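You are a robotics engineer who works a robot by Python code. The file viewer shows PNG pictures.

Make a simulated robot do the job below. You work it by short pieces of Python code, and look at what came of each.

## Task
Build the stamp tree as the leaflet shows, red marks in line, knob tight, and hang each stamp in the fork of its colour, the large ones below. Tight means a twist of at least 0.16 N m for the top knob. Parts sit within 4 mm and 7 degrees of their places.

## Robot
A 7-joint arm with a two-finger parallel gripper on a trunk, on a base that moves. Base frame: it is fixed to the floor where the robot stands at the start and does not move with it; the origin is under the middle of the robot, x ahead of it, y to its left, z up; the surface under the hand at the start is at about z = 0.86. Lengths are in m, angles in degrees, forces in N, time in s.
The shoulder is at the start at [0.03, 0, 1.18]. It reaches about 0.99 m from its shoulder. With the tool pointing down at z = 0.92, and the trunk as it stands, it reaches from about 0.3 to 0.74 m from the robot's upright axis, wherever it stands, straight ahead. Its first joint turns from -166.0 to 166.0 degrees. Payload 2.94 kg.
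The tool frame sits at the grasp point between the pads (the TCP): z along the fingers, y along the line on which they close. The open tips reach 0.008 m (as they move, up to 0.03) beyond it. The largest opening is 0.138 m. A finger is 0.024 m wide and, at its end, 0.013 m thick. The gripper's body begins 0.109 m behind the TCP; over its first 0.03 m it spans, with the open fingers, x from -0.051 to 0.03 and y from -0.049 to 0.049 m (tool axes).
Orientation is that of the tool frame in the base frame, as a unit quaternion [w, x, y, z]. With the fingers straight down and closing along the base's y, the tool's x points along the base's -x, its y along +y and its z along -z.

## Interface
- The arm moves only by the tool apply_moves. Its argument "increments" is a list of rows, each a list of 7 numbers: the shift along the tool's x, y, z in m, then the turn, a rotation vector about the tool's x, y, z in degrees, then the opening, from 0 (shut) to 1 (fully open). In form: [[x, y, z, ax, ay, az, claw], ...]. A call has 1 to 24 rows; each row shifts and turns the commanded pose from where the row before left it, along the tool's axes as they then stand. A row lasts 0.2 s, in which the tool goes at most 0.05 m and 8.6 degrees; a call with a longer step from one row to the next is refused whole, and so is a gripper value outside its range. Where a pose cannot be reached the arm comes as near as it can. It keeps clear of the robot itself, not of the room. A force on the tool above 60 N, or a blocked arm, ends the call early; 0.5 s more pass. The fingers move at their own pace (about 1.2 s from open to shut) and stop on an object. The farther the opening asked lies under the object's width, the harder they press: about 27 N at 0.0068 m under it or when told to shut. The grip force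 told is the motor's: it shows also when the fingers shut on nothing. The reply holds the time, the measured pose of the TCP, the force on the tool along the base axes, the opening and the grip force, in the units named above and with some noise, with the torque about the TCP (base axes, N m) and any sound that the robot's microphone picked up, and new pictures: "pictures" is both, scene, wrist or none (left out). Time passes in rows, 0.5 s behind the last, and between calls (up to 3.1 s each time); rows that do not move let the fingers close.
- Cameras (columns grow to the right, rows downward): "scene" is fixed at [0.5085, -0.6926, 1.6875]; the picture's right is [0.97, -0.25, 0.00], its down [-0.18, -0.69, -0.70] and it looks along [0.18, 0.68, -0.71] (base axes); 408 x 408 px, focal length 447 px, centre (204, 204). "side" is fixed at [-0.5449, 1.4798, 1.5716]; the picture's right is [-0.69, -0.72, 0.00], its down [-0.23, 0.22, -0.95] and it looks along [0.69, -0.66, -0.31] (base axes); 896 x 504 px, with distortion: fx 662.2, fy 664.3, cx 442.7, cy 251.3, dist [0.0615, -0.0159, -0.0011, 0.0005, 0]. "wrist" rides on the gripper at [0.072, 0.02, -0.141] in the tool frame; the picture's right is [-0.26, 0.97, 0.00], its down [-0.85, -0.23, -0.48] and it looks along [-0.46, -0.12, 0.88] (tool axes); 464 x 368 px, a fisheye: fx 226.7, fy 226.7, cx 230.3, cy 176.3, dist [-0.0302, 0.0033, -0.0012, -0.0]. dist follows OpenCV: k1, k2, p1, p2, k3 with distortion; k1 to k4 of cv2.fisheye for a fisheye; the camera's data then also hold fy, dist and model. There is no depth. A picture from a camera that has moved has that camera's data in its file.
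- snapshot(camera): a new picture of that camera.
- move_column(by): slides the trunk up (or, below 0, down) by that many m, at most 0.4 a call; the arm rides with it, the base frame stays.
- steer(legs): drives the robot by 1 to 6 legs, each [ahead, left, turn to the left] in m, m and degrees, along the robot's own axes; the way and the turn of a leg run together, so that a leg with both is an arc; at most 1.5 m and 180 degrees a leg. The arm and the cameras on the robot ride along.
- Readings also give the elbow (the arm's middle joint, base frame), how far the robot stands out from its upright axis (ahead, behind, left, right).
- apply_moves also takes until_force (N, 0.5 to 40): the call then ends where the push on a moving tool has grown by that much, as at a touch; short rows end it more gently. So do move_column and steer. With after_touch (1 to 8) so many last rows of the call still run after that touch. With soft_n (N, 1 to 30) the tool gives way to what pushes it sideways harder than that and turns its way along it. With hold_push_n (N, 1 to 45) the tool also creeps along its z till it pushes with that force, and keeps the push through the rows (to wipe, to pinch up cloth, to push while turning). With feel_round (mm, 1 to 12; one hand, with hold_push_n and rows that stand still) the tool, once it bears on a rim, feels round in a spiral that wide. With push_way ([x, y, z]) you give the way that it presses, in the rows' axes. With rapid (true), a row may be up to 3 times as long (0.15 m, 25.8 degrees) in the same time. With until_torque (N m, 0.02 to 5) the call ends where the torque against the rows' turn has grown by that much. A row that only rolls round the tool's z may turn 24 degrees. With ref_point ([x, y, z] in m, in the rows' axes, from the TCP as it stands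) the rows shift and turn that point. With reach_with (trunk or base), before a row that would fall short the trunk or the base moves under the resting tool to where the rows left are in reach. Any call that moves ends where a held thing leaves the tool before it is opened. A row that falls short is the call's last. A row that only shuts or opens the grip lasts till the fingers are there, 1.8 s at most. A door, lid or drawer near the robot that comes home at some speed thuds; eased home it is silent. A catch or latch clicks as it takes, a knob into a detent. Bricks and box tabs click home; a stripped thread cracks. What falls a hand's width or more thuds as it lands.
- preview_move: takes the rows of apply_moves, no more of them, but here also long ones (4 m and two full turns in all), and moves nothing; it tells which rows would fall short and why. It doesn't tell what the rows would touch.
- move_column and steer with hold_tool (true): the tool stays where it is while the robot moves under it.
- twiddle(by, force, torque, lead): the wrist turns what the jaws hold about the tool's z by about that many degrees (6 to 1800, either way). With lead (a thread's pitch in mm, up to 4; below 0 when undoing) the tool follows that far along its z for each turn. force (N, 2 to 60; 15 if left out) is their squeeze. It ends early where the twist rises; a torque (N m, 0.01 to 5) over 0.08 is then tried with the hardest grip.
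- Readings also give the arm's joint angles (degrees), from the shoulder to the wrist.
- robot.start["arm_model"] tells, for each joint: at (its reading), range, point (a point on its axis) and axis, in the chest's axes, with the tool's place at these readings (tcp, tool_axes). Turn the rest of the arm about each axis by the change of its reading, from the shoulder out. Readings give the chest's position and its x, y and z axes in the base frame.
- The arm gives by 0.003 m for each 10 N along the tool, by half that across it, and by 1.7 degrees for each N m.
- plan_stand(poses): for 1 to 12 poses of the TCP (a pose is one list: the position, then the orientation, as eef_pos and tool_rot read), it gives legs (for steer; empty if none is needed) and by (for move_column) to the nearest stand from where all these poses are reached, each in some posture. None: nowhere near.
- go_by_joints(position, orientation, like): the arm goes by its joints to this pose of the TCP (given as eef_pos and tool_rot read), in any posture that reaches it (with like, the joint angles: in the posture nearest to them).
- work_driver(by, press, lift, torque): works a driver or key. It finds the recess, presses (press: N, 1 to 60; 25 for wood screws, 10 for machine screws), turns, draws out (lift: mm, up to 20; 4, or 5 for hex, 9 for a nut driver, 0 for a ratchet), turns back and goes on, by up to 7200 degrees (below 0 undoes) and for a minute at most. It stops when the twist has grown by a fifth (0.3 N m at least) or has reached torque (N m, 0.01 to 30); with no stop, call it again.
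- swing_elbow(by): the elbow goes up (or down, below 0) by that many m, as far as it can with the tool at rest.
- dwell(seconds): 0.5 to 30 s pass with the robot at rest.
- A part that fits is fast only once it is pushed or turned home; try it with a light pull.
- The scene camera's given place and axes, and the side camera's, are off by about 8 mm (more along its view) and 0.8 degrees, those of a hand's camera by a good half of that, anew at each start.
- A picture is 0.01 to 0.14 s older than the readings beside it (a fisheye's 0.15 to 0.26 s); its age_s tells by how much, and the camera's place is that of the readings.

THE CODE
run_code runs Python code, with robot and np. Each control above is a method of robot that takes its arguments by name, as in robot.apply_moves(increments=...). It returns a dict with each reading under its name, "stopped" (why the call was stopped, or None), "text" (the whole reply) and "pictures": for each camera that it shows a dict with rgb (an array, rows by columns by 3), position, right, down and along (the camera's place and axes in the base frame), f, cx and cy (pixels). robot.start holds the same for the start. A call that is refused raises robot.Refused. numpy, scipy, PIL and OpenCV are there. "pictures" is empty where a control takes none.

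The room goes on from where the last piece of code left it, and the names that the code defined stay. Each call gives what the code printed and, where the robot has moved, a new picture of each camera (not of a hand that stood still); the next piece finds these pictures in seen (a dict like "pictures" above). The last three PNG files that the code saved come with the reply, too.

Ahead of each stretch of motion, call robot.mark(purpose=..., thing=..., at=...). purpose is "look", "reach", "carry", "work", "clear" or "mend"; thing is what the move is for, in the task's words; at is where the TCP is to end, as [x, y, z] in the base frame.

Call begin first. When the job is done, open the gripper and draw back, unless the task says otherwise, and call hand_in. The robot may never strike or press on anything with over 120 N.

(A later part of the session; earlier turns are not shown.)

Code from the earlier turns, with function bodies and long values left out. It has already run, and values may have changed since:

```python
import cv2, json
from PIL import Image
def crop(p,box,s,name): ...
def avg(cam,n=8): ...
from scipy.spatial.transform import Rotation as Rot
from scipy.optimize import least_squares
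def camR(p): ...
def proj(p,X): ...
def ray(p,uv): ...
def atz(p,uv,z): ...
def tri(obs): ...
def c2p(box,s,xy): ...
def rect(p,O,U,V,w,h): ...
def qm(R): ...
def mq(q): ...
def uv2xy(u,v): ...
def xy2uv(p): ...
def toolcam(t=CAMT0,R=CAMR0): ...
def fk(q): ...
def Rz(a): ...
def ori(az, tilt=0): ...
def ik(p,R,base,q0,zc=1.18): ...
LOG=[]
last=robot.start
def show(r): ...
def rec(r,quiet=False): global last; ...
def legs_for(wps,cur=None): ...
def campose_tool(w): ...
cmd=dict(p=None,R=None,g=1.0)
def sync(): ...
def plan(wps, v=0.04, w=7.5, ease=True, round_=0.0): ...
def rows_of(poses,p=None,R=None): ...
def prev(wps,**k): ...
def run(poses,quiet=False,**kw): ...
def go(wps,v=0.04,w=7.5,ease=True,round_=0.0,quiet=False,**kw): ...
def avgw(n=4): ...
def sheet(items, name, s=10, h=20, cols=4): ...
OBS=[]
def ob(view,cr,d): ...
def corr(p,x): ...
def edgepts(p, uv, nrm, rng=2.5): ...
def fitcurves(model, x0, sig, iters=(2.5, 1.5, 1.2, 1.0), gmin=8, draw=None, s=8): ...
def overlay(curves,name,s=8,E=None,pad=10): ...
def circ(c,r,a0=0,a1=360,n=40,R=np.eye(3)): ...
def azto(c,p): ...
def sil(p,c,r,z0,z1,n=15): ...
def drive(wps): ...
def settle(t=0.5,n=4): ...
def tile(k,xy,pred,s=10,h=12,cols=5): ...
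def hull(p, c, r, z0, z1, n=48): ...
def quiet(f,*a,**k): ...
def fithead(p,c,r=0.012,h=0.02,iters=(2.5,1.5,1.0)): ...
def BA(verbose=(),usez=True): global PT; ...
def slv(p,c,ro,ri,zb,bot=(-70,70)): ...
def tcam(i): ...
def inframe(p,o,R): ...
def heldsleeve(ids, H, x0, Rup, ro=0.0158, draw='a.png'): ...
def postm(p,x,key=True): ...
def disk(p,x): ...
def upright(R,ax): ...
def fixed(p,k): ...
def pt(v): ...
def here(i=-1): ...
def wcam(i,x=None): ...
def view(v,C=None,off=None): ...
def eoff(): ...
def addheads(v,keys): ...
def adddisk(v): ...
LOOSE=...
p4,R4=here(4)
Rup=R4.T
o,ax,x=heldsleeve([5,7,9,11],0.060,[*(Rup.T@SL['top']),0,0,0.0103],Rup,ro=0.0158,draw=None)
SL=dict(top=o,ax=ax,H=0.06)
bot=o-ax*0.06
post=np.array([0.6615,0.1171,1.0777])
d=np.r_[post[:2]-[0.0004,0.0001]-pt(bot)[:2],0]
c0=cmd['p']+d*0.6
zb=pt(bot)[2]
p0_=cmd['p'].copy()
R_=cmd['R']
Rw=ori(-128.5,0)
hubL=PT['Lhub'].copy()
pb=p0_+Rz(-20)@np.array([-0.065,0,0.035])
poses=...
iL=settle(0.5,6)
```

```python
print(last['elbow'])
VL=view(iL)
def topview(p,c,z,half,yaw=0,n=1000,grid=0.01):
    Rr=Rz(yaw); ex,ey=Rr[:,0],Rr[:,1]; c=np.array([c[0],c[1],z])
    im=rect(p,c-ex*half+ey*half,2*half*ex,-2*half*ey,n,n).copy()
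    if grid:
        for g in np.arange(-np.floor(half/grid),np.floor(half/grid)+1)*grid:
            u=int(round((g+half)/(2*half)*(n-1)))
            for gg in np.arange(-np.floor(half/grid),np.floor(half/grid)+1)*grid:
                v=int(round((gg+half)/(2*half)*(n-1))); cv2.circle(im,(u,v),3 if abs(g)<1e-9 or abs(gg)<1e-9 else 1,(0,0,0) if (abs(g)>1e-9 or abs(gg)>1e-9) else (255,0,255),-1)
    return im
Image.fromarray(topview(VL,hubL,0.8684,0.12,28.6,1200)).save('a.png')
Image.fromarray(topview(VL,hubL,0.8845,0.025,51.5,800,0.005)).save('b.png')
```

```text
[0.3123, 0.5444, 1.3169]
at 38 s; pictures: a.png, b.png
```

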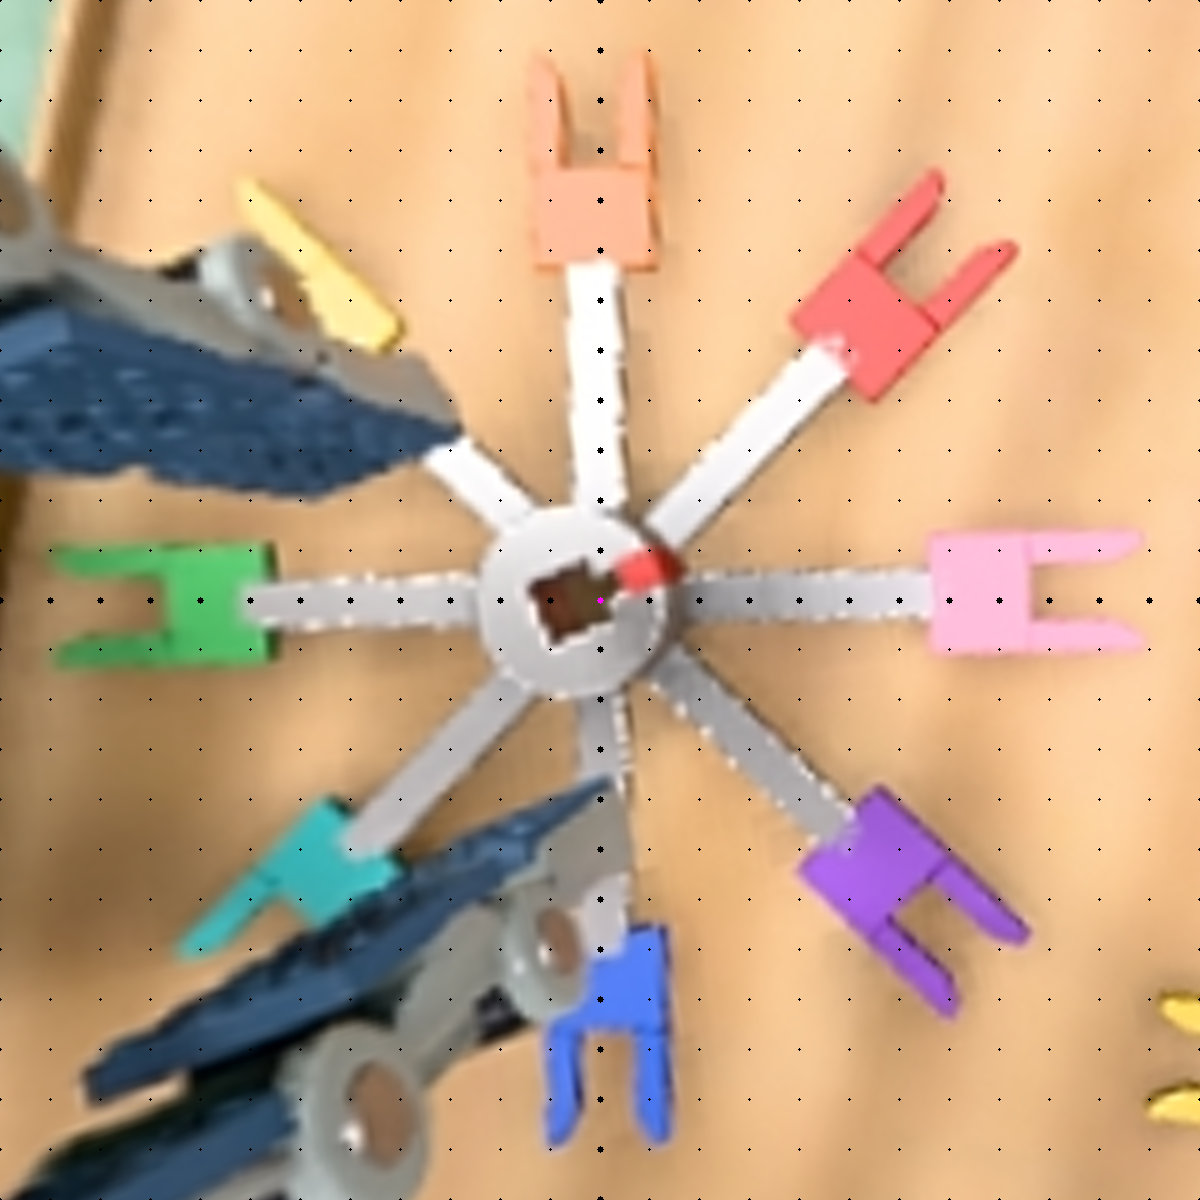

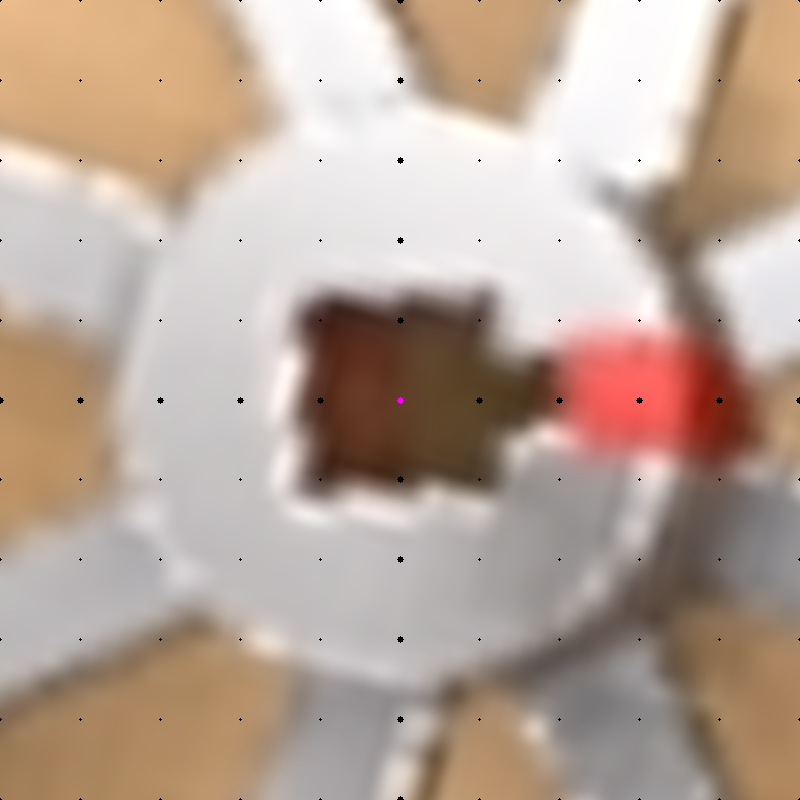

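```python
LN=['pink','red','orange','yellow','green','cyan','blue','purple']; LA={n:-22.5+45*i for i,n in enumerate(LN)}
SN=['green','white','blue','yellow','black','red']; SA={n:-30+60*i for i,n in enumerate(SN)}
def forkedges(p,c,R,ang,g,n=5):
    # c: wheel axis at the forks' top face; R: wheel frame (x at the red mark); g: r0,r1,hw,sw,th
    r0,r1,hw,sw,th=g; Rf=R@Rz(ang); cam=Rf.T@(p['position']-c); out=[]
    segs=[]
    for s_ in (1,-1):
        segs+=[((r0+0.002,s_*hw),(r1+0.014,s_*hw),(0,s_),2*n),((r1+0.003,s_*sw),(r1+0.012,s_*sw),(0,-s_),n),((r0,s_*0.0075),(r0,s_*0.0105),(-1,0),3)]
    segs.append(((r1,-0.0035),(r1,0.0035),(1,0),n))
    for a,b,nr,k in segs:
        z=-th if (cam[:2]-np.array(a))@np.array(nr)>0 else 0
        out.append((p,np.c_[np.linspace(a[0],b[0],k),np.linspace(a[1],b[1],k),np.full(k,z)]@Rf.T+c))
    return out
def wheelm(p,c,R,A,names,g): 
    return [e for n in names for e in forkedges(p,c,R,A[n],g)]
vis=['pink','red','orange','green','purple','blue']
x=fitcurves(lambda x: wheelm(VL,np.array([x[0],x[1],0.8684]),Rz(x[2]),LA,vis,x[3:8]),[hubL[0],hubL[1],51.9,0.066,0.0865,0.012,0.006,0.004],[.003,.003,2,.002,.002,.001,.001,.001],iters=(1.5,1.2,1),draw='a.png',s=6)
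GL=x[3:8]; xL=x
def addforks(v,pre,c,R,A,names,g):
    p=view(v)
    for n in names:
        y=quiet(fitcurves,lambda y: forkedges(p,c+[y[0],y[1],0],R,A[n],g),[0,0],[.003,.003],iters=(1.5,1,1))
        X=c+[y[0],y[1],0]+R@Rz(A[n])@np.array([g[1],0,0])
        OBS[:]=[o for o in OBS if not(o[0] in (pre+n,pre+n+'*') and o[1]==v)]; OBS.append((pre+n+'*',v,proj(p,X)[0]))
cL=np.array([x[0],x[1],0.8684]); RL=Rz(x[2])
V2,V7=view(2),view(7); hubS=PT['Shub']
xS=fitcurves(lambda x: wheelm(V2,np.array([x[0],x[1],0.8684]),Rz(x[2]),SA,['green','blue','yellow'],[x[3],x[4],*GL[2:]])+wheelm(V7,np.array([x[0],x[1],0.8684]),Rz(x[2]),SA,['white','blue','yellow','black','red'],[x[3],x[4],*GL[2:]])+wheelm(VL,np.array([x[0],x[1],0.8684]),Rz(x[2]),SA,['yellow','black'],[x[3],x[4],*GL[2:]]),[hubS[0],hubS[1],51.5,0.040,0.061],[.003,.003,2,.002,.002],iters=(1.5,1.2,1),draw='b.png',s=6)
```

```text
fit [ 0.6513  0.5599 52.0032  0.0661  0.0863  0.012   0.006   0.0042] med px 0.18
fit [ 0.8706  0.5637 52.0139  0.0403  0.0598] med px 0.31
at 38 s; pictures: a.png, b.png
```

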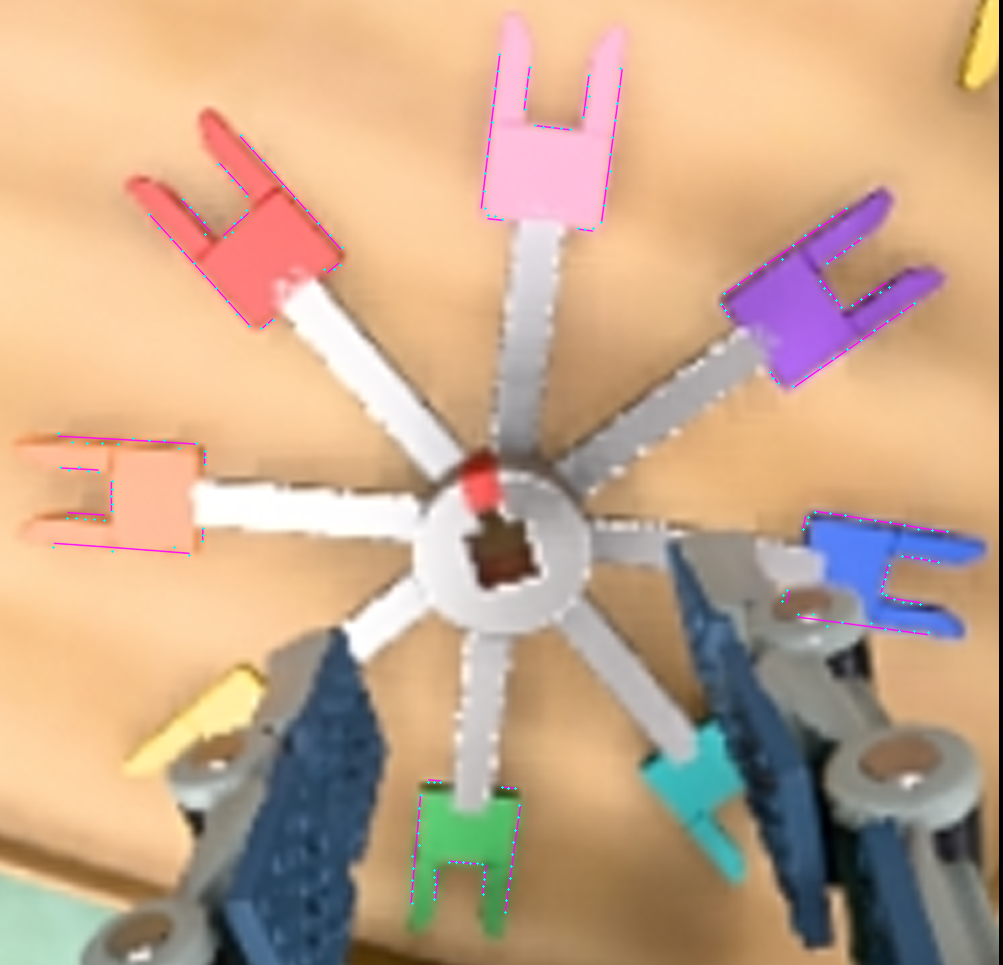

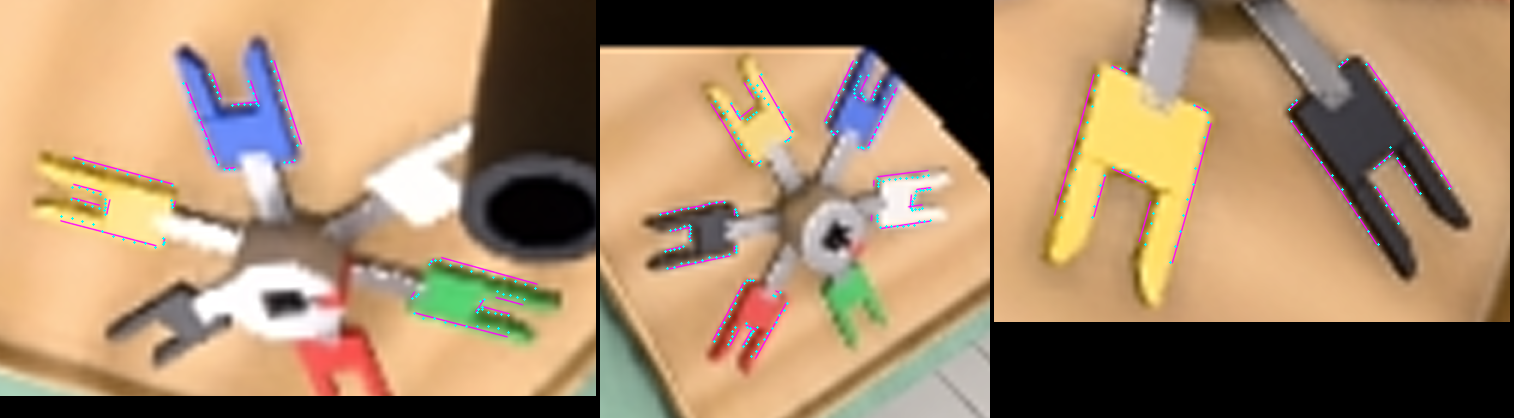

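```python
GS=np.r_[xS[3],xS[4],GL[2:]]; cS=np.array([xS[0],xS[1],0.8684]); RS=Rz(xS[2])
OBS0=list(OBS)
def ren():
    OBS[:]=[((k[:-1] if k[0] in 'LS' and k.endswith('*') else k),v,uv) for k,v,uv in OBS]
addforks(iL,'L',cL,RL,LA,vis,GL); addforks(iL,'S',cS,RS,SA,['yellow','black'],GS)
addforks(2,'L',cL,RL,LA,['pink','purple'],GL); addforks(2,'S',cS,RS,SA,['green','blue','yellow'],GS)
addforks(7,'S',cS,RS,SA,['white','blue','yellow','black','red'],GS); addforks(3,'S',cS,RS,SA,['blue','yellow'],GS)
addforks('S','L',cL,RL,LA,['pink','red','green','cyan','blue','purple','yellow'],GL); addforks('S','S',cS,RS,SA,['green','blue','black','red'],GS)
OBS[:]=[((k+'*' if k[0] in 'LS' and not k.endswith('*') and 'hub' not in k else k),v,uv) for k,v,uv in OBS if not (k[0] in 'LS' and not k.endswith('*') and 'hub' not in k and v in (0,1,'D',2))]
p=view(iL); y=fitcurves(lambda y:[(p,circ([y[0],y[1],0.8845],y[2],52+60,52+300))],[*cL[:2],0.0175],[.003,.003,.001]); OBS.append(('Lhub',iL,proj(p,[y[0],y[1],0.8845])[0]))
y=fitcurves(lambda y:[(p,circ([y[0],y[1],0.86],0.0697,azto(post,p)-70,azto(post,p)+70))],post[:2],[.004,.004],draw='c.png'); OBS.append(('disk*',iL,proj(p,[y[0],y[1],0.8642])[0]))
LOOSE[iL]=(0.0002,0.001)
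BA(['disk*','ptop','btop*','Lhub','Shub','ktop','hLyellow','hSwhite','Lred*','Lgreen*','FL'])
def profile(p,c,z0,z1,half=0.016,n=321):
    a=np.radians(azto(c,p)); e=np.array([-np.sin(a),np.cos(a),0]); t=np.linspace(-half,half,n); zs=np.linspace(z0,z1,150)
    X=np.array([c[0],c[1],0])+t[None,:,None]*e+zs[:,None,None]*np.array([0,0,1]); q=proj(p,X.reshape(-1,3)).astype(np.float32)
    im=cv2.remap(p['rgb'],q[:,0].reshape(150,n),q[:,1].reshape(150,n),cv2.INTER_CUBIC)
    return t,im,np.degrees(a),np.linalg.norm((p['position']-c)[:2])
post=np.r_[PT['disk*'][:2],PT['ptop'][2]]
ims=[]
for v,z0,z1 in ((0,0.94,0.98),(7,0.95,1.04),(9,0.97,1.04),(11,0.96,1.01),(14,0.945,1.0),('S',0.94,1.04),('D',0.90,0.96),(iL,0.95,1.0)):
    t,im,a,d=profile(view(v),post,z0,z1); print(v,round(a%360,1),round(d,3))
    m_=np.repeat(im.mean(0,keepdims=True).astype(np.uint8),60,0); im=cv2.resize(np.vstack([im[::3],m_]),(1284,110),interpolation=cv2.INTER_LINEAR)
    for k in range(-15,16): cv2.line(im,(642+k*40,100),(642+k*40,109 if k%5 else 85),(255,0,255),1)
    cv2.putText(im,str(v),(4,20),0,0.7,(255,255,0),2); ims.append(im)
Image.fromarray(np.vstack(ims)).save('a.png')
```

```text
fit [0.6514 0.56   0.018 ] med px 0.15
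fit [0.6618 0.1162] med px 0.1
w mm [ 7.4023 -1.5318 -6.3553] deg [-0.3113 -0.7061  0.2677] sd [0.3935 0.242  0.7786] [0.049  0.0562 0.0496]
S [ 0.6614  1.746  -4.1714] [-0.1604  0.7671  0.1955] D [7.3457 2.7836 4.0003] [-0.4738  0.5642 -0.1398] e [0.0001 0.0002 0.    ]
{(0, 'b'): [0.0119, 0.0034, -0.0238], (0, 't'): [0.012, 0.0012, 0.0088], (2, 'm'): [0.0115, 0.0028, -0.0437], (2, 't'): [0.0115, 0.0009, 0.0311]}
{1: array([-1.83, -1.24,  0.53, -0.05, -0.01, -0.  ]), 2: array([ 0.1 ,  0.02,  0.9 , -0.05, -0.08,  0.01]), 3: array([ 0.16, -0.01,  0.04,  0.02, -0.01, -0.03]), 0: array([-0.07, -0.06,  0.09, -0.05, -0.01,  0.21]), 7: array([ 0.18,  0.09, -0.17,  0.04, -0.02,  0.08]), 9: array([-0.14,  0.06, -0.02,  0.03,  0.08, -0.05]), 11: array([ 0.01, -0.05,  0.06,  0.  , -0.01, -0.  ]), 16: array([-0.  , -0.04, -0.01, -0.  ,  0.01, -0.02])}
0 rms 0.39 [('s1', array([-0.9,  0.3])), ('pfoot', array([-0.5,  0.9]))]
1 rms 0.34 [('ktop', array([0.3, 1. ]))]
2 rms 0.27 [('s2', array([-0.4,  1.3]))]
3 rms 0.06 []
S rms 0.24 [('Lpink*', array([-0.2,  1.2]))]
7 rms 0.22 []
D rms 0.26 []
9 rms 0.07 []
11 rms 0.13 []
16 rms 0.05 []
disk* [0.6613 0.1172 0.8643]
ptop [0.6616 0.1174 1.0777]
btop* [0.8393 0.7049 0.9497]
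Lhub [0.6516 0.5602 0.8849]
Shub [0.87   0.5639 0.8841]
ktop [0.8818 0.7337 0.8896]
hLyellow [ 0.6055 -0.1056  0.9238]
hSwhite [ 0.7386 -0.0598  0.9176]
Lred* [0.6746 0.6428 0.8687]
Lgreen* [0.5759 0.5176 0.8685]
FL [0.9341 0.8489 0.8563]
0 166.8 0.356
7 132.2 0.205
9 153.9 0.162
11 154.7 0.159
14 154.5 0.16
S 259.3 0.822
D 131.3 1.817
16 83.1 0.496
at 38 s; pictures: c.png, a.png
```

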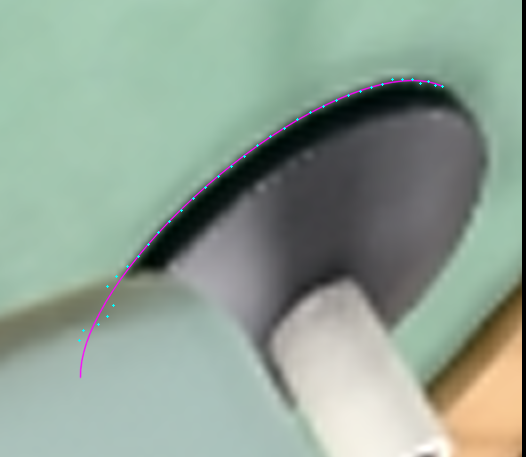

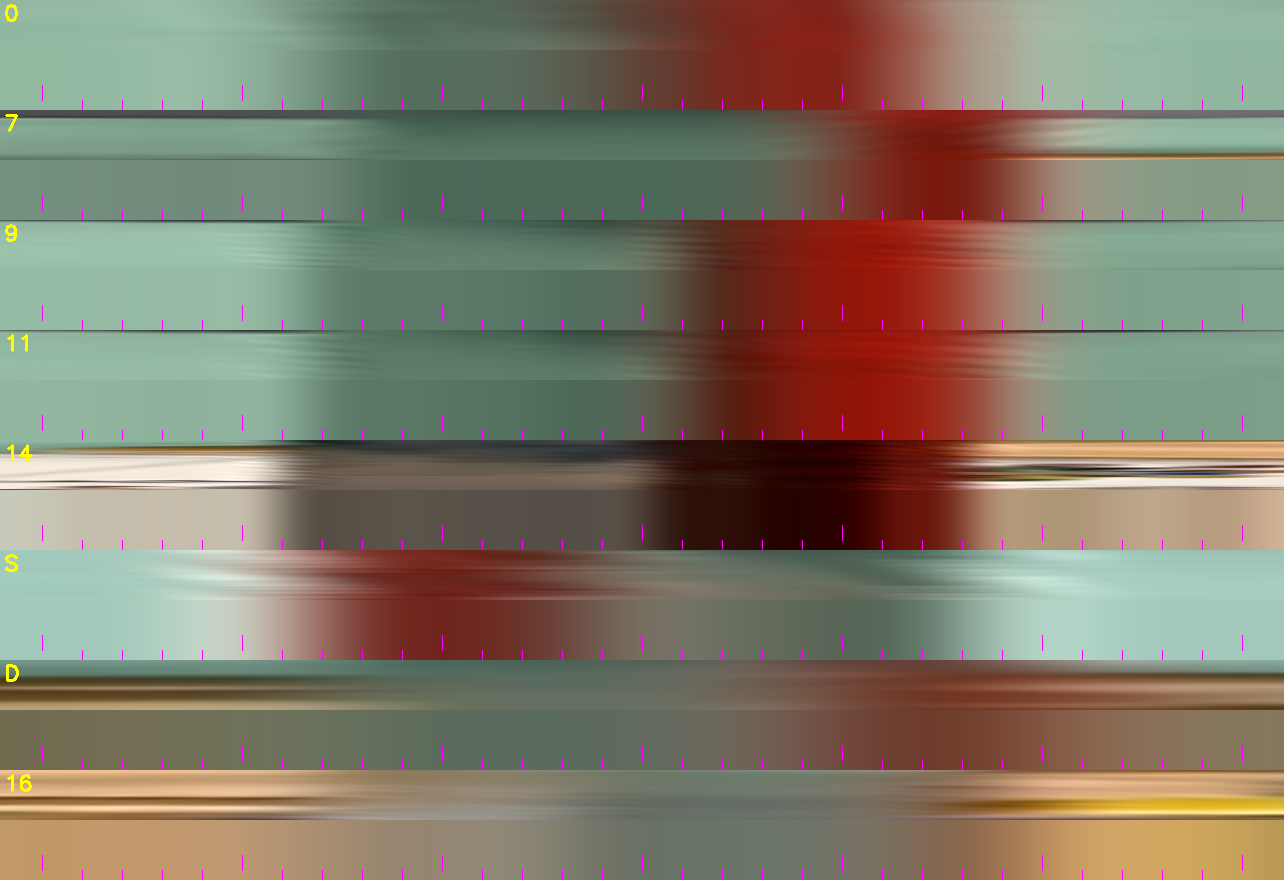

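```python
from scipy.special import erf
PR={}
for v,z0,z1 in ((7,0.95,1.0),(9,0.97,1.03),(11,0.95,1.0),(12,0.965,1.01),(14,0.965,1.0),('S',0.94,1.03),(0,0.93,0.97)):
    t,im,a,d=profile(view(v),post,z0,z1); PR[v]=(t,im.astype(float).mean(0),a,d,np.linalg.norm(view(v)['position']-[*post[:2],(z0+z1)/2])/view(v)['f'])
def faces(hw,kw,kr):
    P_=[(-hw,-hw),(hw,-hw),(hw,-kw),(kr,-kw),(kr,kw),(hw,kw),(hw,hw),(-hw,hw)]
    return np.array(P_)
def render1d(t,a,d,yaw,hw,kw,kr,off):
    V=faces(hw,kw,kr); dl=np.radians(yaw-a)
    dep=V[:,0]*np.cos(dl)-V[:,1]*np.sin(dl); lat=V[:,0]*np.sin(dl)+V[:,1]*np.cos(dl)+off
    tt=lat*d/(d-dep); br=np.sort(tt); mids=(br[1:]+br[:-1])/2; lab=[]
    for m_ in mids:
        best=(-1,-1)
        for k in range(8):
            j=(k+1)%8
            if min(tt[k],tt[j])<=m_<=max(tt[k],tt[j]) and tt[k]!=tt[j]:
                z=dep[k]+(dep[j]-dep[k])*(m_-tt[k])/(tt[j]-tt[k])
                if z>best[0]: best=(z,k)
        lab.append(best[1])
    return br,lab
def basis(t,br,lab,sg):
    st=lambda b:0.5*(1+erf((t-b)/sg/np.sqrt(2)))
    B=np.zeros((len(t),10)); B[:,8]=1-st(br[0]); B[:,9]=st(br[-1])
    for i,k in enumerate(lab): B[:,k if k!=5 else 1]+=st(br[i])-st(br[i+1])
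    return B
def fitpost(vs,yaw0):
    def f(x,det=False):
        res=[];out=[]
        for i,v in enumerate(vs):
            t,pr,a,d,px=PR[v]; br,lab=render1d(t,a,d,x[0],x[1]*1e-3,x[2]*1e-3,x[3]*1e-3,x[4+i]*1e-3)
            B=basis(t,br,lab,px*x[4+len(vs)+i]); mean=np.array([90,90,80.])
            co=np.linalg.solve(B.T@B+0.3*np.eye(10),B.T@(pr-mean)); mdl=B@co+mean; res.append((mdl-pr).ravel()/30); out.append((pr,mdl,br))
        if det: return out
        return np.concatenate(res+[x[4:4+len(vs)]/1.0])
    s=least_squares(f,np.r_[yaw0,6,2,9,np.zeros(len(vs)),np.full(len(vs),0.5)],diff_step=None); print(vs,s.x.round(2),round(s.cost,1)); return f(s.x,True)
for vs in ([14],[12],[9],[11],[7,9,11,12,14]): out=fitpost(vs,202)
out=fitpost([7,9,11,12,14,'S',0],202)
ims=[]
for pr,mdl,br in out:
    im=np.full((150,1284,3),255,np.uint8)
    for c,col in enumerate([(255,0,0),(0,160,0),(0,0,255)]):
        cv2.polylines(im,[np.c_[np.arange(321)*4,149-pr[:,c]*0.58].astype(np.int32)],False,col,2); cv2.polylines(im,[np.c_[np.arange(321)*4,149-mdl[:,c]*0.58].astype(np.int32)],False,(0,0,0),1)
    for b in br: cv2.line(im,(int(640+b*40000),0),(int(640+b*40000),149),(200,200,200),1)
    ims.append(im)
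Image.fromarray(np.vstack(ims)).save('a.png')
```

```text
[14] [204.47   6.14   1.89   9.36  -0.39   0.71] 18.4
[12] [203.43   6.14   1.87   9.48  -1.03   0.76] 25.5
[9] [205.83   5.79   1.45  11.17  -0.16   0.84] 3.1
[11] [206.69   5.52   1.13  11.26  -0.11   1.08] 5.0
[7, 9, 11, 12, 14] [205.17   5.98   1.79   9.65   0.45   0.     0.18  -1.27  -0.61   0.73   0.84   1.11   0.75   0.7 ] 64.8
[7, 9, 11, 12, 14, 'S', 0] [208.18   5.68   1.66  10.04  -0.06  -0.37  -0.15  -1.72  -1.06   0.04  -0.33   0.66   0.82   1.06   0.75   0.7    0.32   0.66] 99.9
at 38 s; pictures: a.png
```

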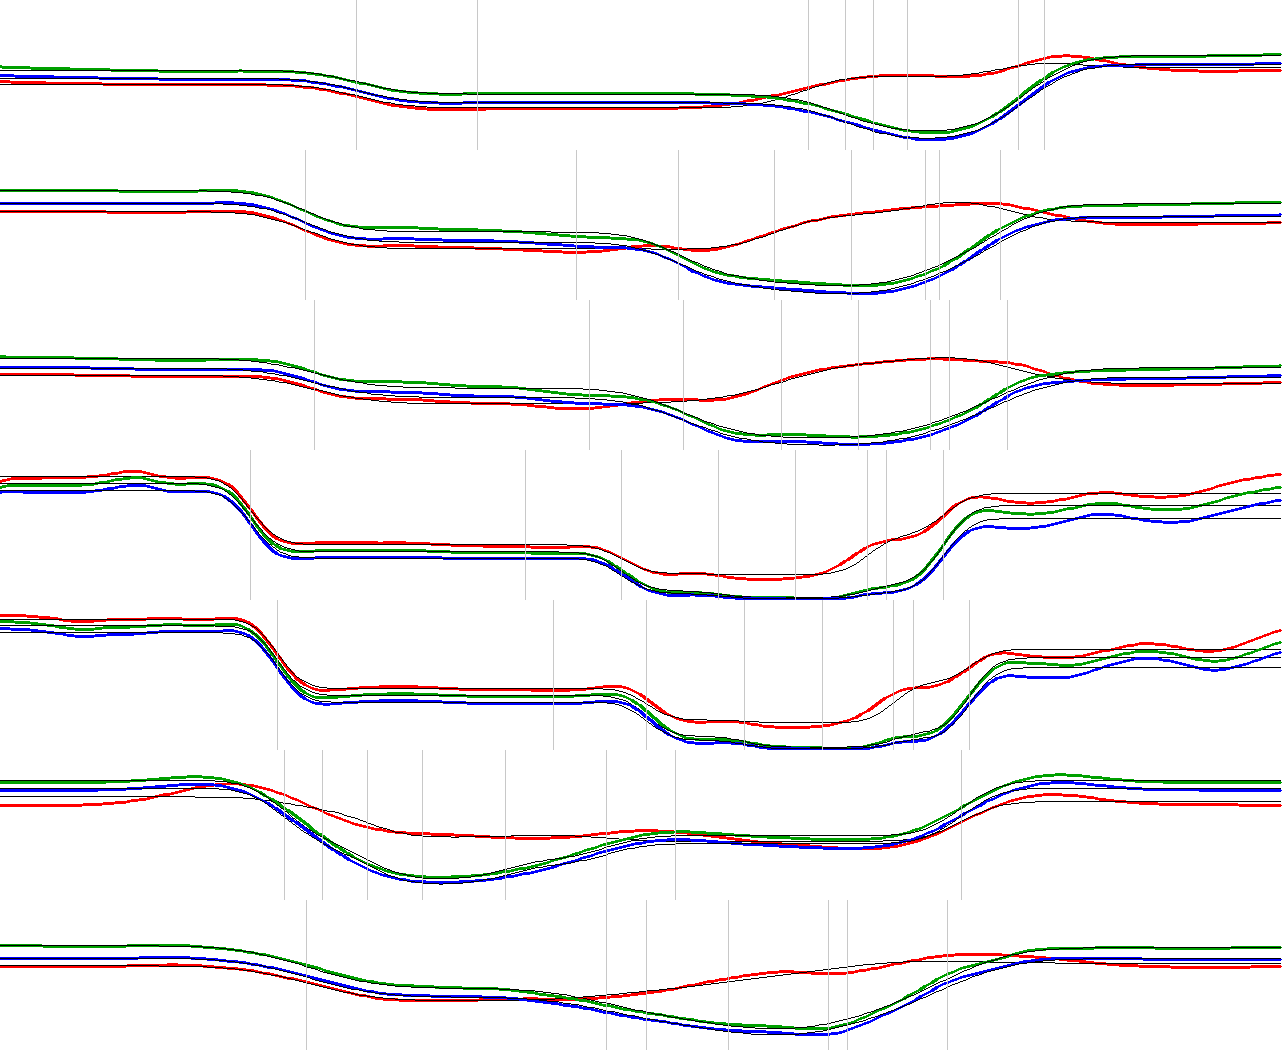

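```python
yawP=204.0
x=fitcurves(lambda x: wheelm(view(iL),np.array([x[0],x[1],0.8686]),Rz(x[2]),LA,vis,GL),[*cL[:2],52],[.003,.003,2],iters=(1.2,1))
cL=np.array([x[0],x[1],0.8686]); yawL=x[2]
sync()
Rw=ori(yawL-180,0); pgw=np.array([cL[0],cL[1],0.9025])
robot.mark(purpose='reach',thing='large wheel',at=list(pgw))
go([(pgw+[0,0,0.03],Rw,None),(pgw,Rw,None)],v=0.02)
crop(LOG[-1]['w'],(150,90,330,240),6,'a.png')
```

```text
fit [ 0.6514  0.56   51.951 ] med px 0.19
#17 t 39.8 pos [0.6493, 0.5581, 0.9008] F [-0.2, -1.1, 0.1] T [0.02, 0.0, -0.01] open 0.0517 gf 0.0 stop None
  q [-70.9, 67.8, -46.0, 63.5, 47.0, 65.8, 125.1] base [0.0193, 0.359, -29.2] chest z 1.1798
  >> ["joints allow a turn about the tool's z of: [50.0, -340.0]"]
  cam-derived [0.6493 0.5581 0.9008] err mm [-2.1 -1.9 -1.7] deg [ 0.1  -0.21 -0.62]
at 40 s; pictures: scene, wrist, side, a.png
```

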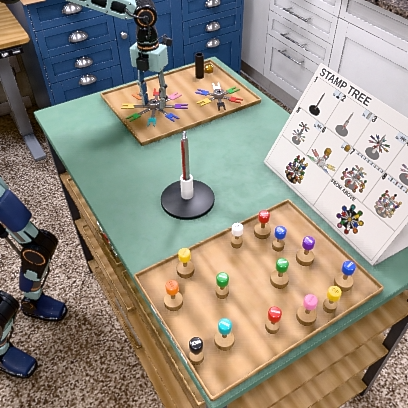

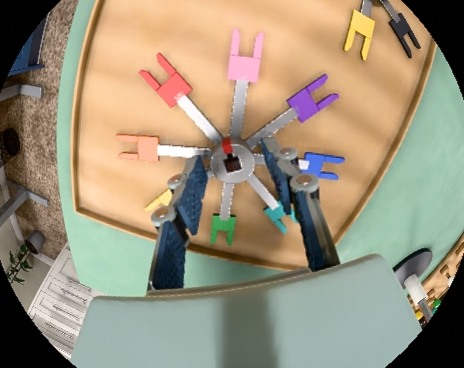

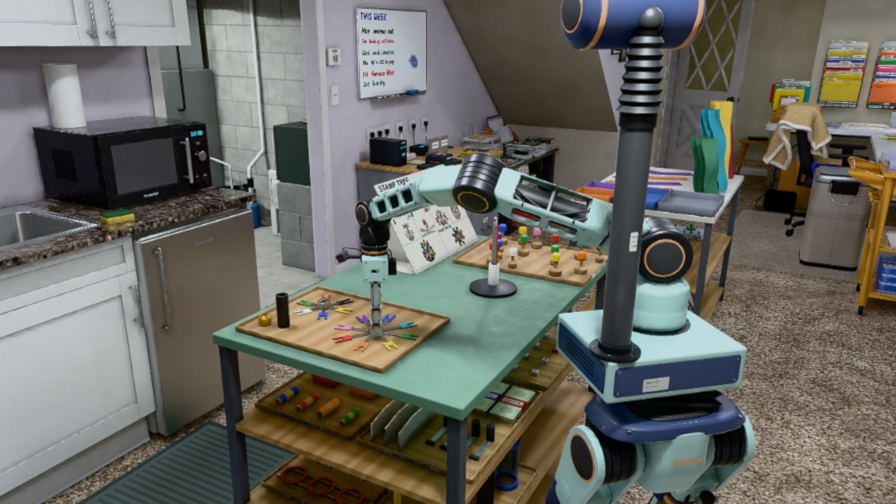

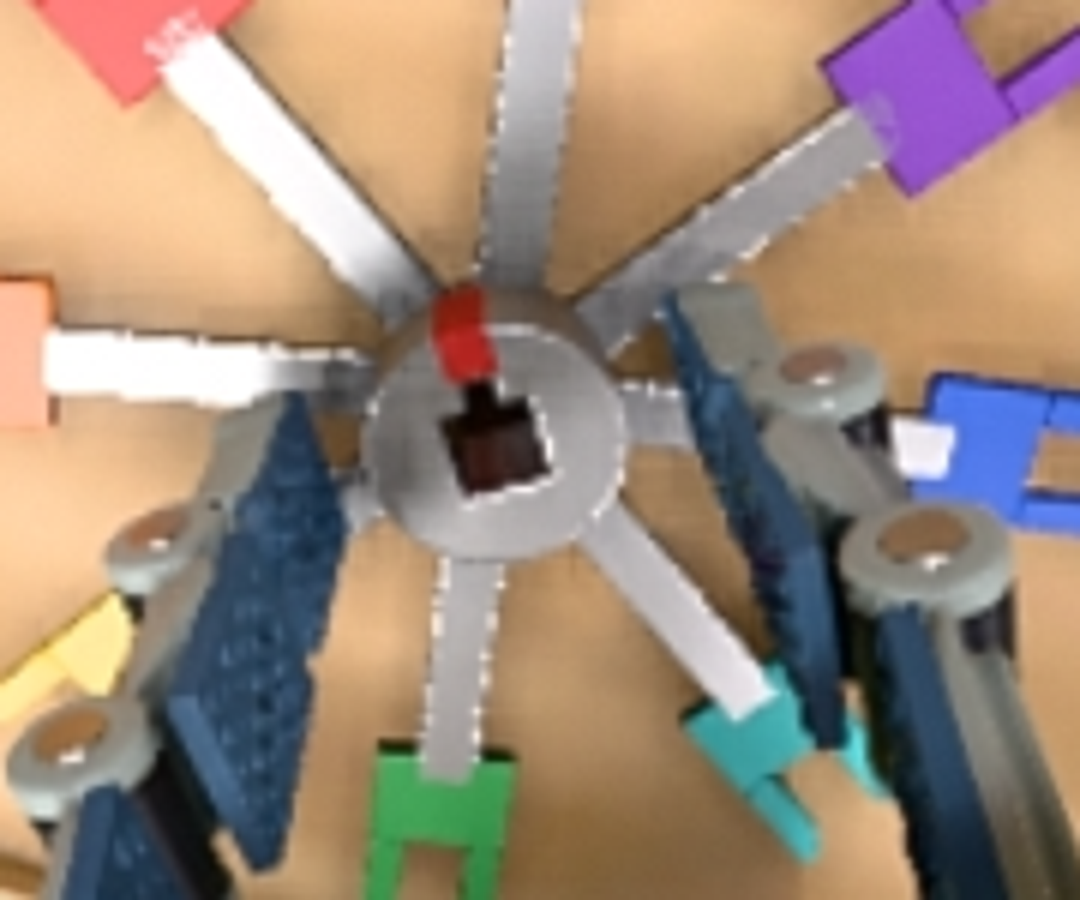

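```python
c0=cmd['p']+np.array([0.0015,0.0014,0.0015])
run([(c0,cmd['R'],0.32),(c0,cmd['R'],0.15)])
iG=len(LOG)-1; avgw(4)
def heldwheel(ids,A,names,g,z0,x0=None,draw='a.png',hub=True):
    # wheel in the tool frame: x at the red mark = tool +x, up = tool -z
    def pose(x): return np.array(x[:3]),np.diag([1.,-1,-1])@Rot.from_rotvec(np.radians([x[4],x[5],0])).as_matrix()@Rz(x[3])
    def m(x):
        c,R=pose(x); out=[]
        for i in ids:
            p=tcam(i); out+=wheelm(p,c,R,A,names,g)
            if hub: out+=[(p,circ([0,0,x[6]],x[7],135,225,12)@R.T+c),(p,circ([0,0,x[6]],x[7],18,55,8)@R.T+c),(p,circ([0,0,x[6]],x[7],-55,-18,8)@R.T+c)]
        return out
    x=fitcurves(m,x0 if x0 is not None else [0,0,z0,0,0,0,0.016,0.018],[.003,.002,.002,2,1,1,.001,.0005],iters=(3,2,1.2,1),draw=draw,s=5)
    return pose(x)+(x,)
p,R=here(); print(R.T@(cL-p))
cW,RW,xW=heldwheel([iG],LA,['pink','red','orange','green','purple','blue'],GL,0.034,x0=[*(R.T@(cL-p)),0,0,0,0.016,0.018])
```

```text
#18 t 40.4 pos [0.6513, 0.5602, 0.9032] F [-1.0, 0.5, 1.0] T [-0.05, -0.09, 0.04] open 0.0359 gf 27.3 stop None
  q [-70.8, 67.9, -46.0, 62.8, 46.8, 66.2, 125.4] base [0.0193, 0.359, -29.2] chest z 1.1798
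  >> ["joints allow a turn about the tool's z of: [50.0, -340.0]"]
  cam-derived [0.6513 0.5602 0.9032] err mm [-1.6 -1.2 -0.8] deg [ 0.1  -0.21 -0.62]
[-0.0002  0.0001  0.0346]
fit [-0.001   0.0004  0.0347  0.5015  0.1568  0.365   0.0154  0.0181] med px 0.15
at 40 s; pictures: scene, wrist, side, a.png
```

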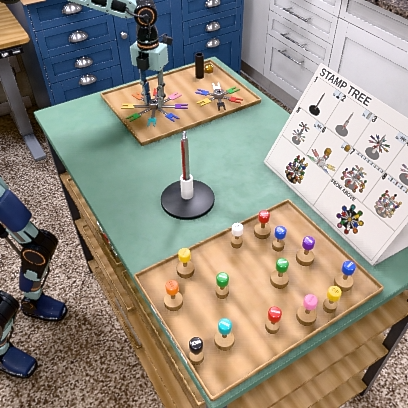

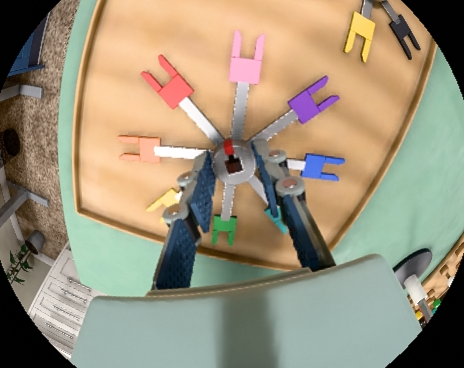

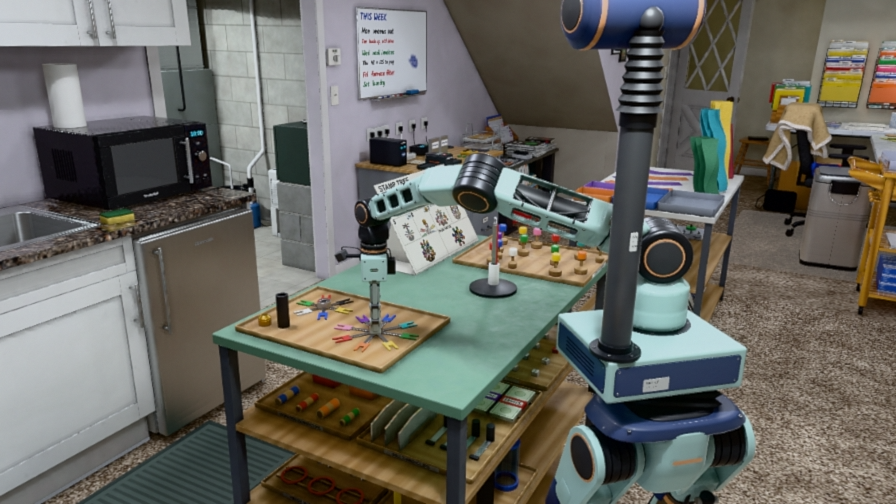

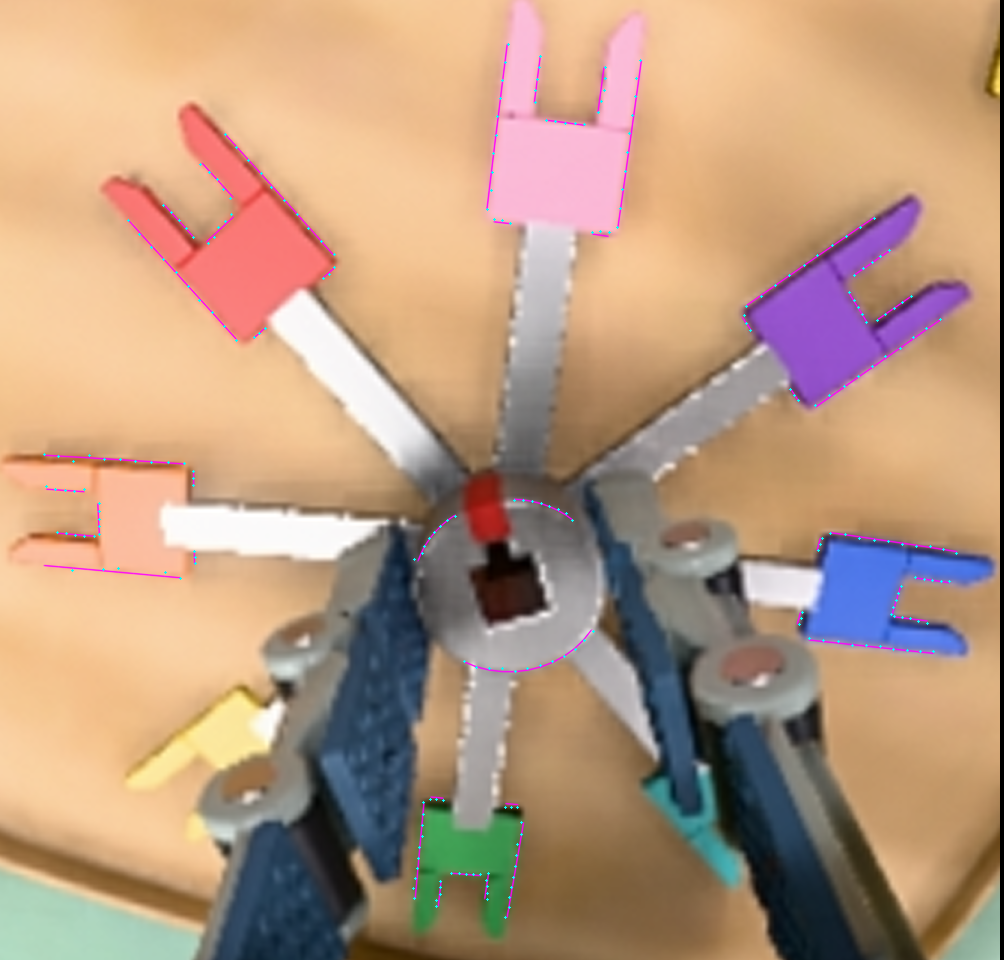

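```python
sync(); p0_=cmd['p'].copy()
Rt=Rz(yawP)@RW.T      # tool orientation that puts the wheel level with its mark at the rib
ph=np.array([post[0],post[1],1.0777+0.014+0.0042])-Rt@cW
print(ph,Rot.from_matrix(Rt@ori(24).T).as_rotvec(degrees=True))
poses=plan([(p0_+[0,0,0.05],ori(-126),None),([0.62,0.42,1.09],ori(-62),None),([0.635,0.27,1.145],ori(-8),None),(ph+[0,0,0.012],Rt,None),(ph,Rt,None)],v=0.04,w=8.2,round_=0.025)
print(len(poses)); print(robot.preview_move(increments=rows_of(poses[:24]))['text'])
for p,R,g in poses: print(p,round(np.linalg.norm(p[:2]-post[:2]),3))
```

```text
[0.6608 0.1164 1.1306] [-0.0035  0.3972 -0.5015]
21
every row is in reach
[0.6513 0.5602 0.925 ] 0.443
[0.65   0.5543 0.9573] 0.437
[0.6462 0.5372 0.9756] 0.42
[0.6422 0.5194 0.993 ] 0.403
[0.6382 0.5016 1.0104] 0.385
[0.6342 0.4838 1.0278] 0.368
[0.6303 0.466  1.0451] 0.35
[0.6263 0.4482 1.0625] 0.333
[0.6223 0.4303 1.0799] 0.316
[0.621  0.4104 1.0933] 0.296
[0.6232 0.3879 1.1018] 0.273
[0.6255 0.3653 1.11  ] 0.251
[0.6277 0.3428 1.1183] 0.228
[0.63   0.3202 1.1266] 0.205
[0.6322 0.2976 1.1349] 0.183
[0.6348 0.2739 1.1426] 0.159
[0.6401 0.2395 1.1445] 0.124
[0.6467 0.2004 1.1439] 0.085
[0.6532 0.1613 1.1433] 0.045
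[0.6592 0.1257 1.1392] 0.009
[0.6608 0.1164 1.1306] 0.001
at 40 s; pictures: scene, wrist, side
```

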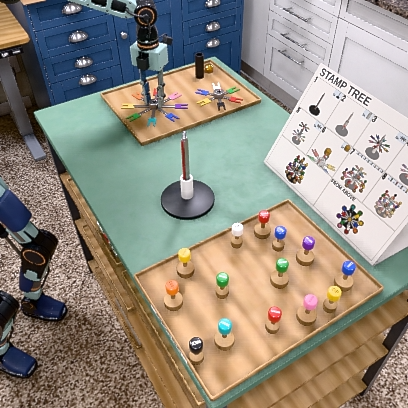

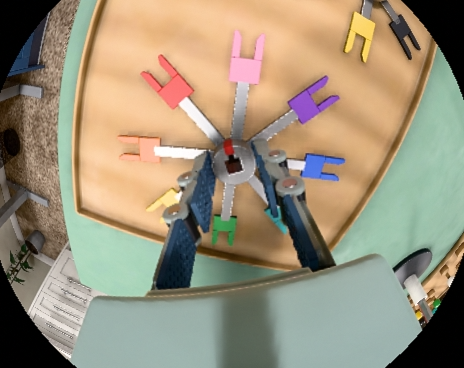

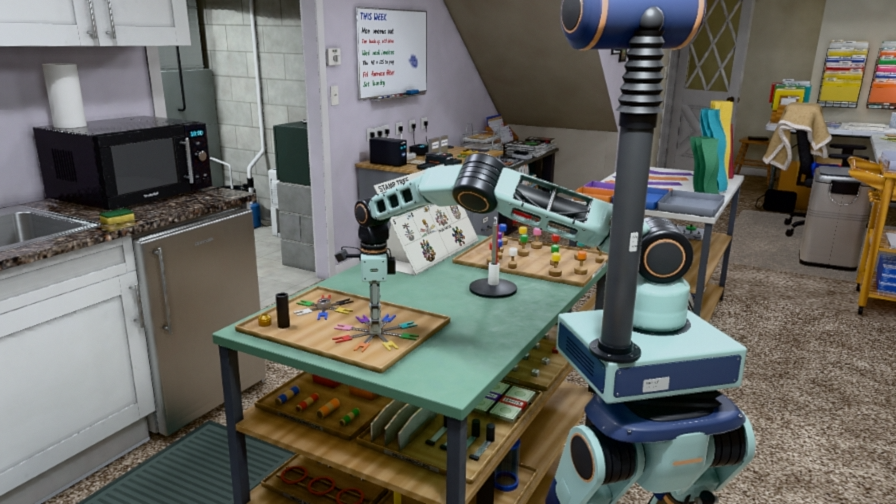

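```python
robot.mark(purpose='carry',thing='large wheel',at=list(ph))
run(poses)
iH=settle(0.5,6); S8=avg('scene',8); D8=avg('side',8)
cW,RW,xW=heldwheel([iH],LA,['pink','red','orange','green','purple','blue'],GL,0.034,x0=xW,draw='a.png')
p,R=here(); print('hub',p+R@cW,'post',post,'wheel rot',Rot.from_matrix(R@RW@Rz(-yawP)).as_rotvec(degrees=True))
q=view(iH)
overlay(disk(q,[*post[:2],0.0697,0.8692,0.8602])+postm(q,[*post[:2],yawP,0.006]),'b.png')
crop(S8,(125,70,245,225),7,'c.png')
```

```text
#19 t 45.2 pos [0.6663, 0.1176, 1.1312] F [0.9, -0.8, -1.7] T [-0.01, 0.01, -0.01] open 0.0359 gf 26.9 stop None
  q [-16.6, 55.7, -24.0, 34.1, 19.5, 92.8, -49.9] base [0.0192, 0.359, -29.2] chest z 1.1783
  >> ["joints allow a turn about the tool's z of: [230.0, -130.0]"]
  cam-derived [0.6663 0.1176 1.1312] err mm [5.5 1.2 0.6] deg [-0.07 -0.06  0.16]
#20 t 45.7 pos [0.6663, 0.1176, 1.1313] F [-0.2, 0.0, -1.4] T [0.02, 0.0, 0.0] open 0.0359 gf 27.1 stop None
  q [-16.6, 55.7, -24.0, 34.2, 19.4, 92.8, -49.9] base [0.0193, 0.359, -29.2] chest z 1.1783
  >> ['mean force: [0.32, -0.23, -1.83]']
[0.6663 0.1176 1.1313]
fit [-0.0009  0.0004  0.0344  0.4547  0.1913  0.1959  0.0159  0.0184] med px 0.2
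hub [0.6668 0.1182 1.0969] post [0.6613 0.1172 1.0777] wheel rot [-0.167   0.0804  0.1086]
at 46 s; pictures: scene, wrist, side, a.png, b.png, c.png
```

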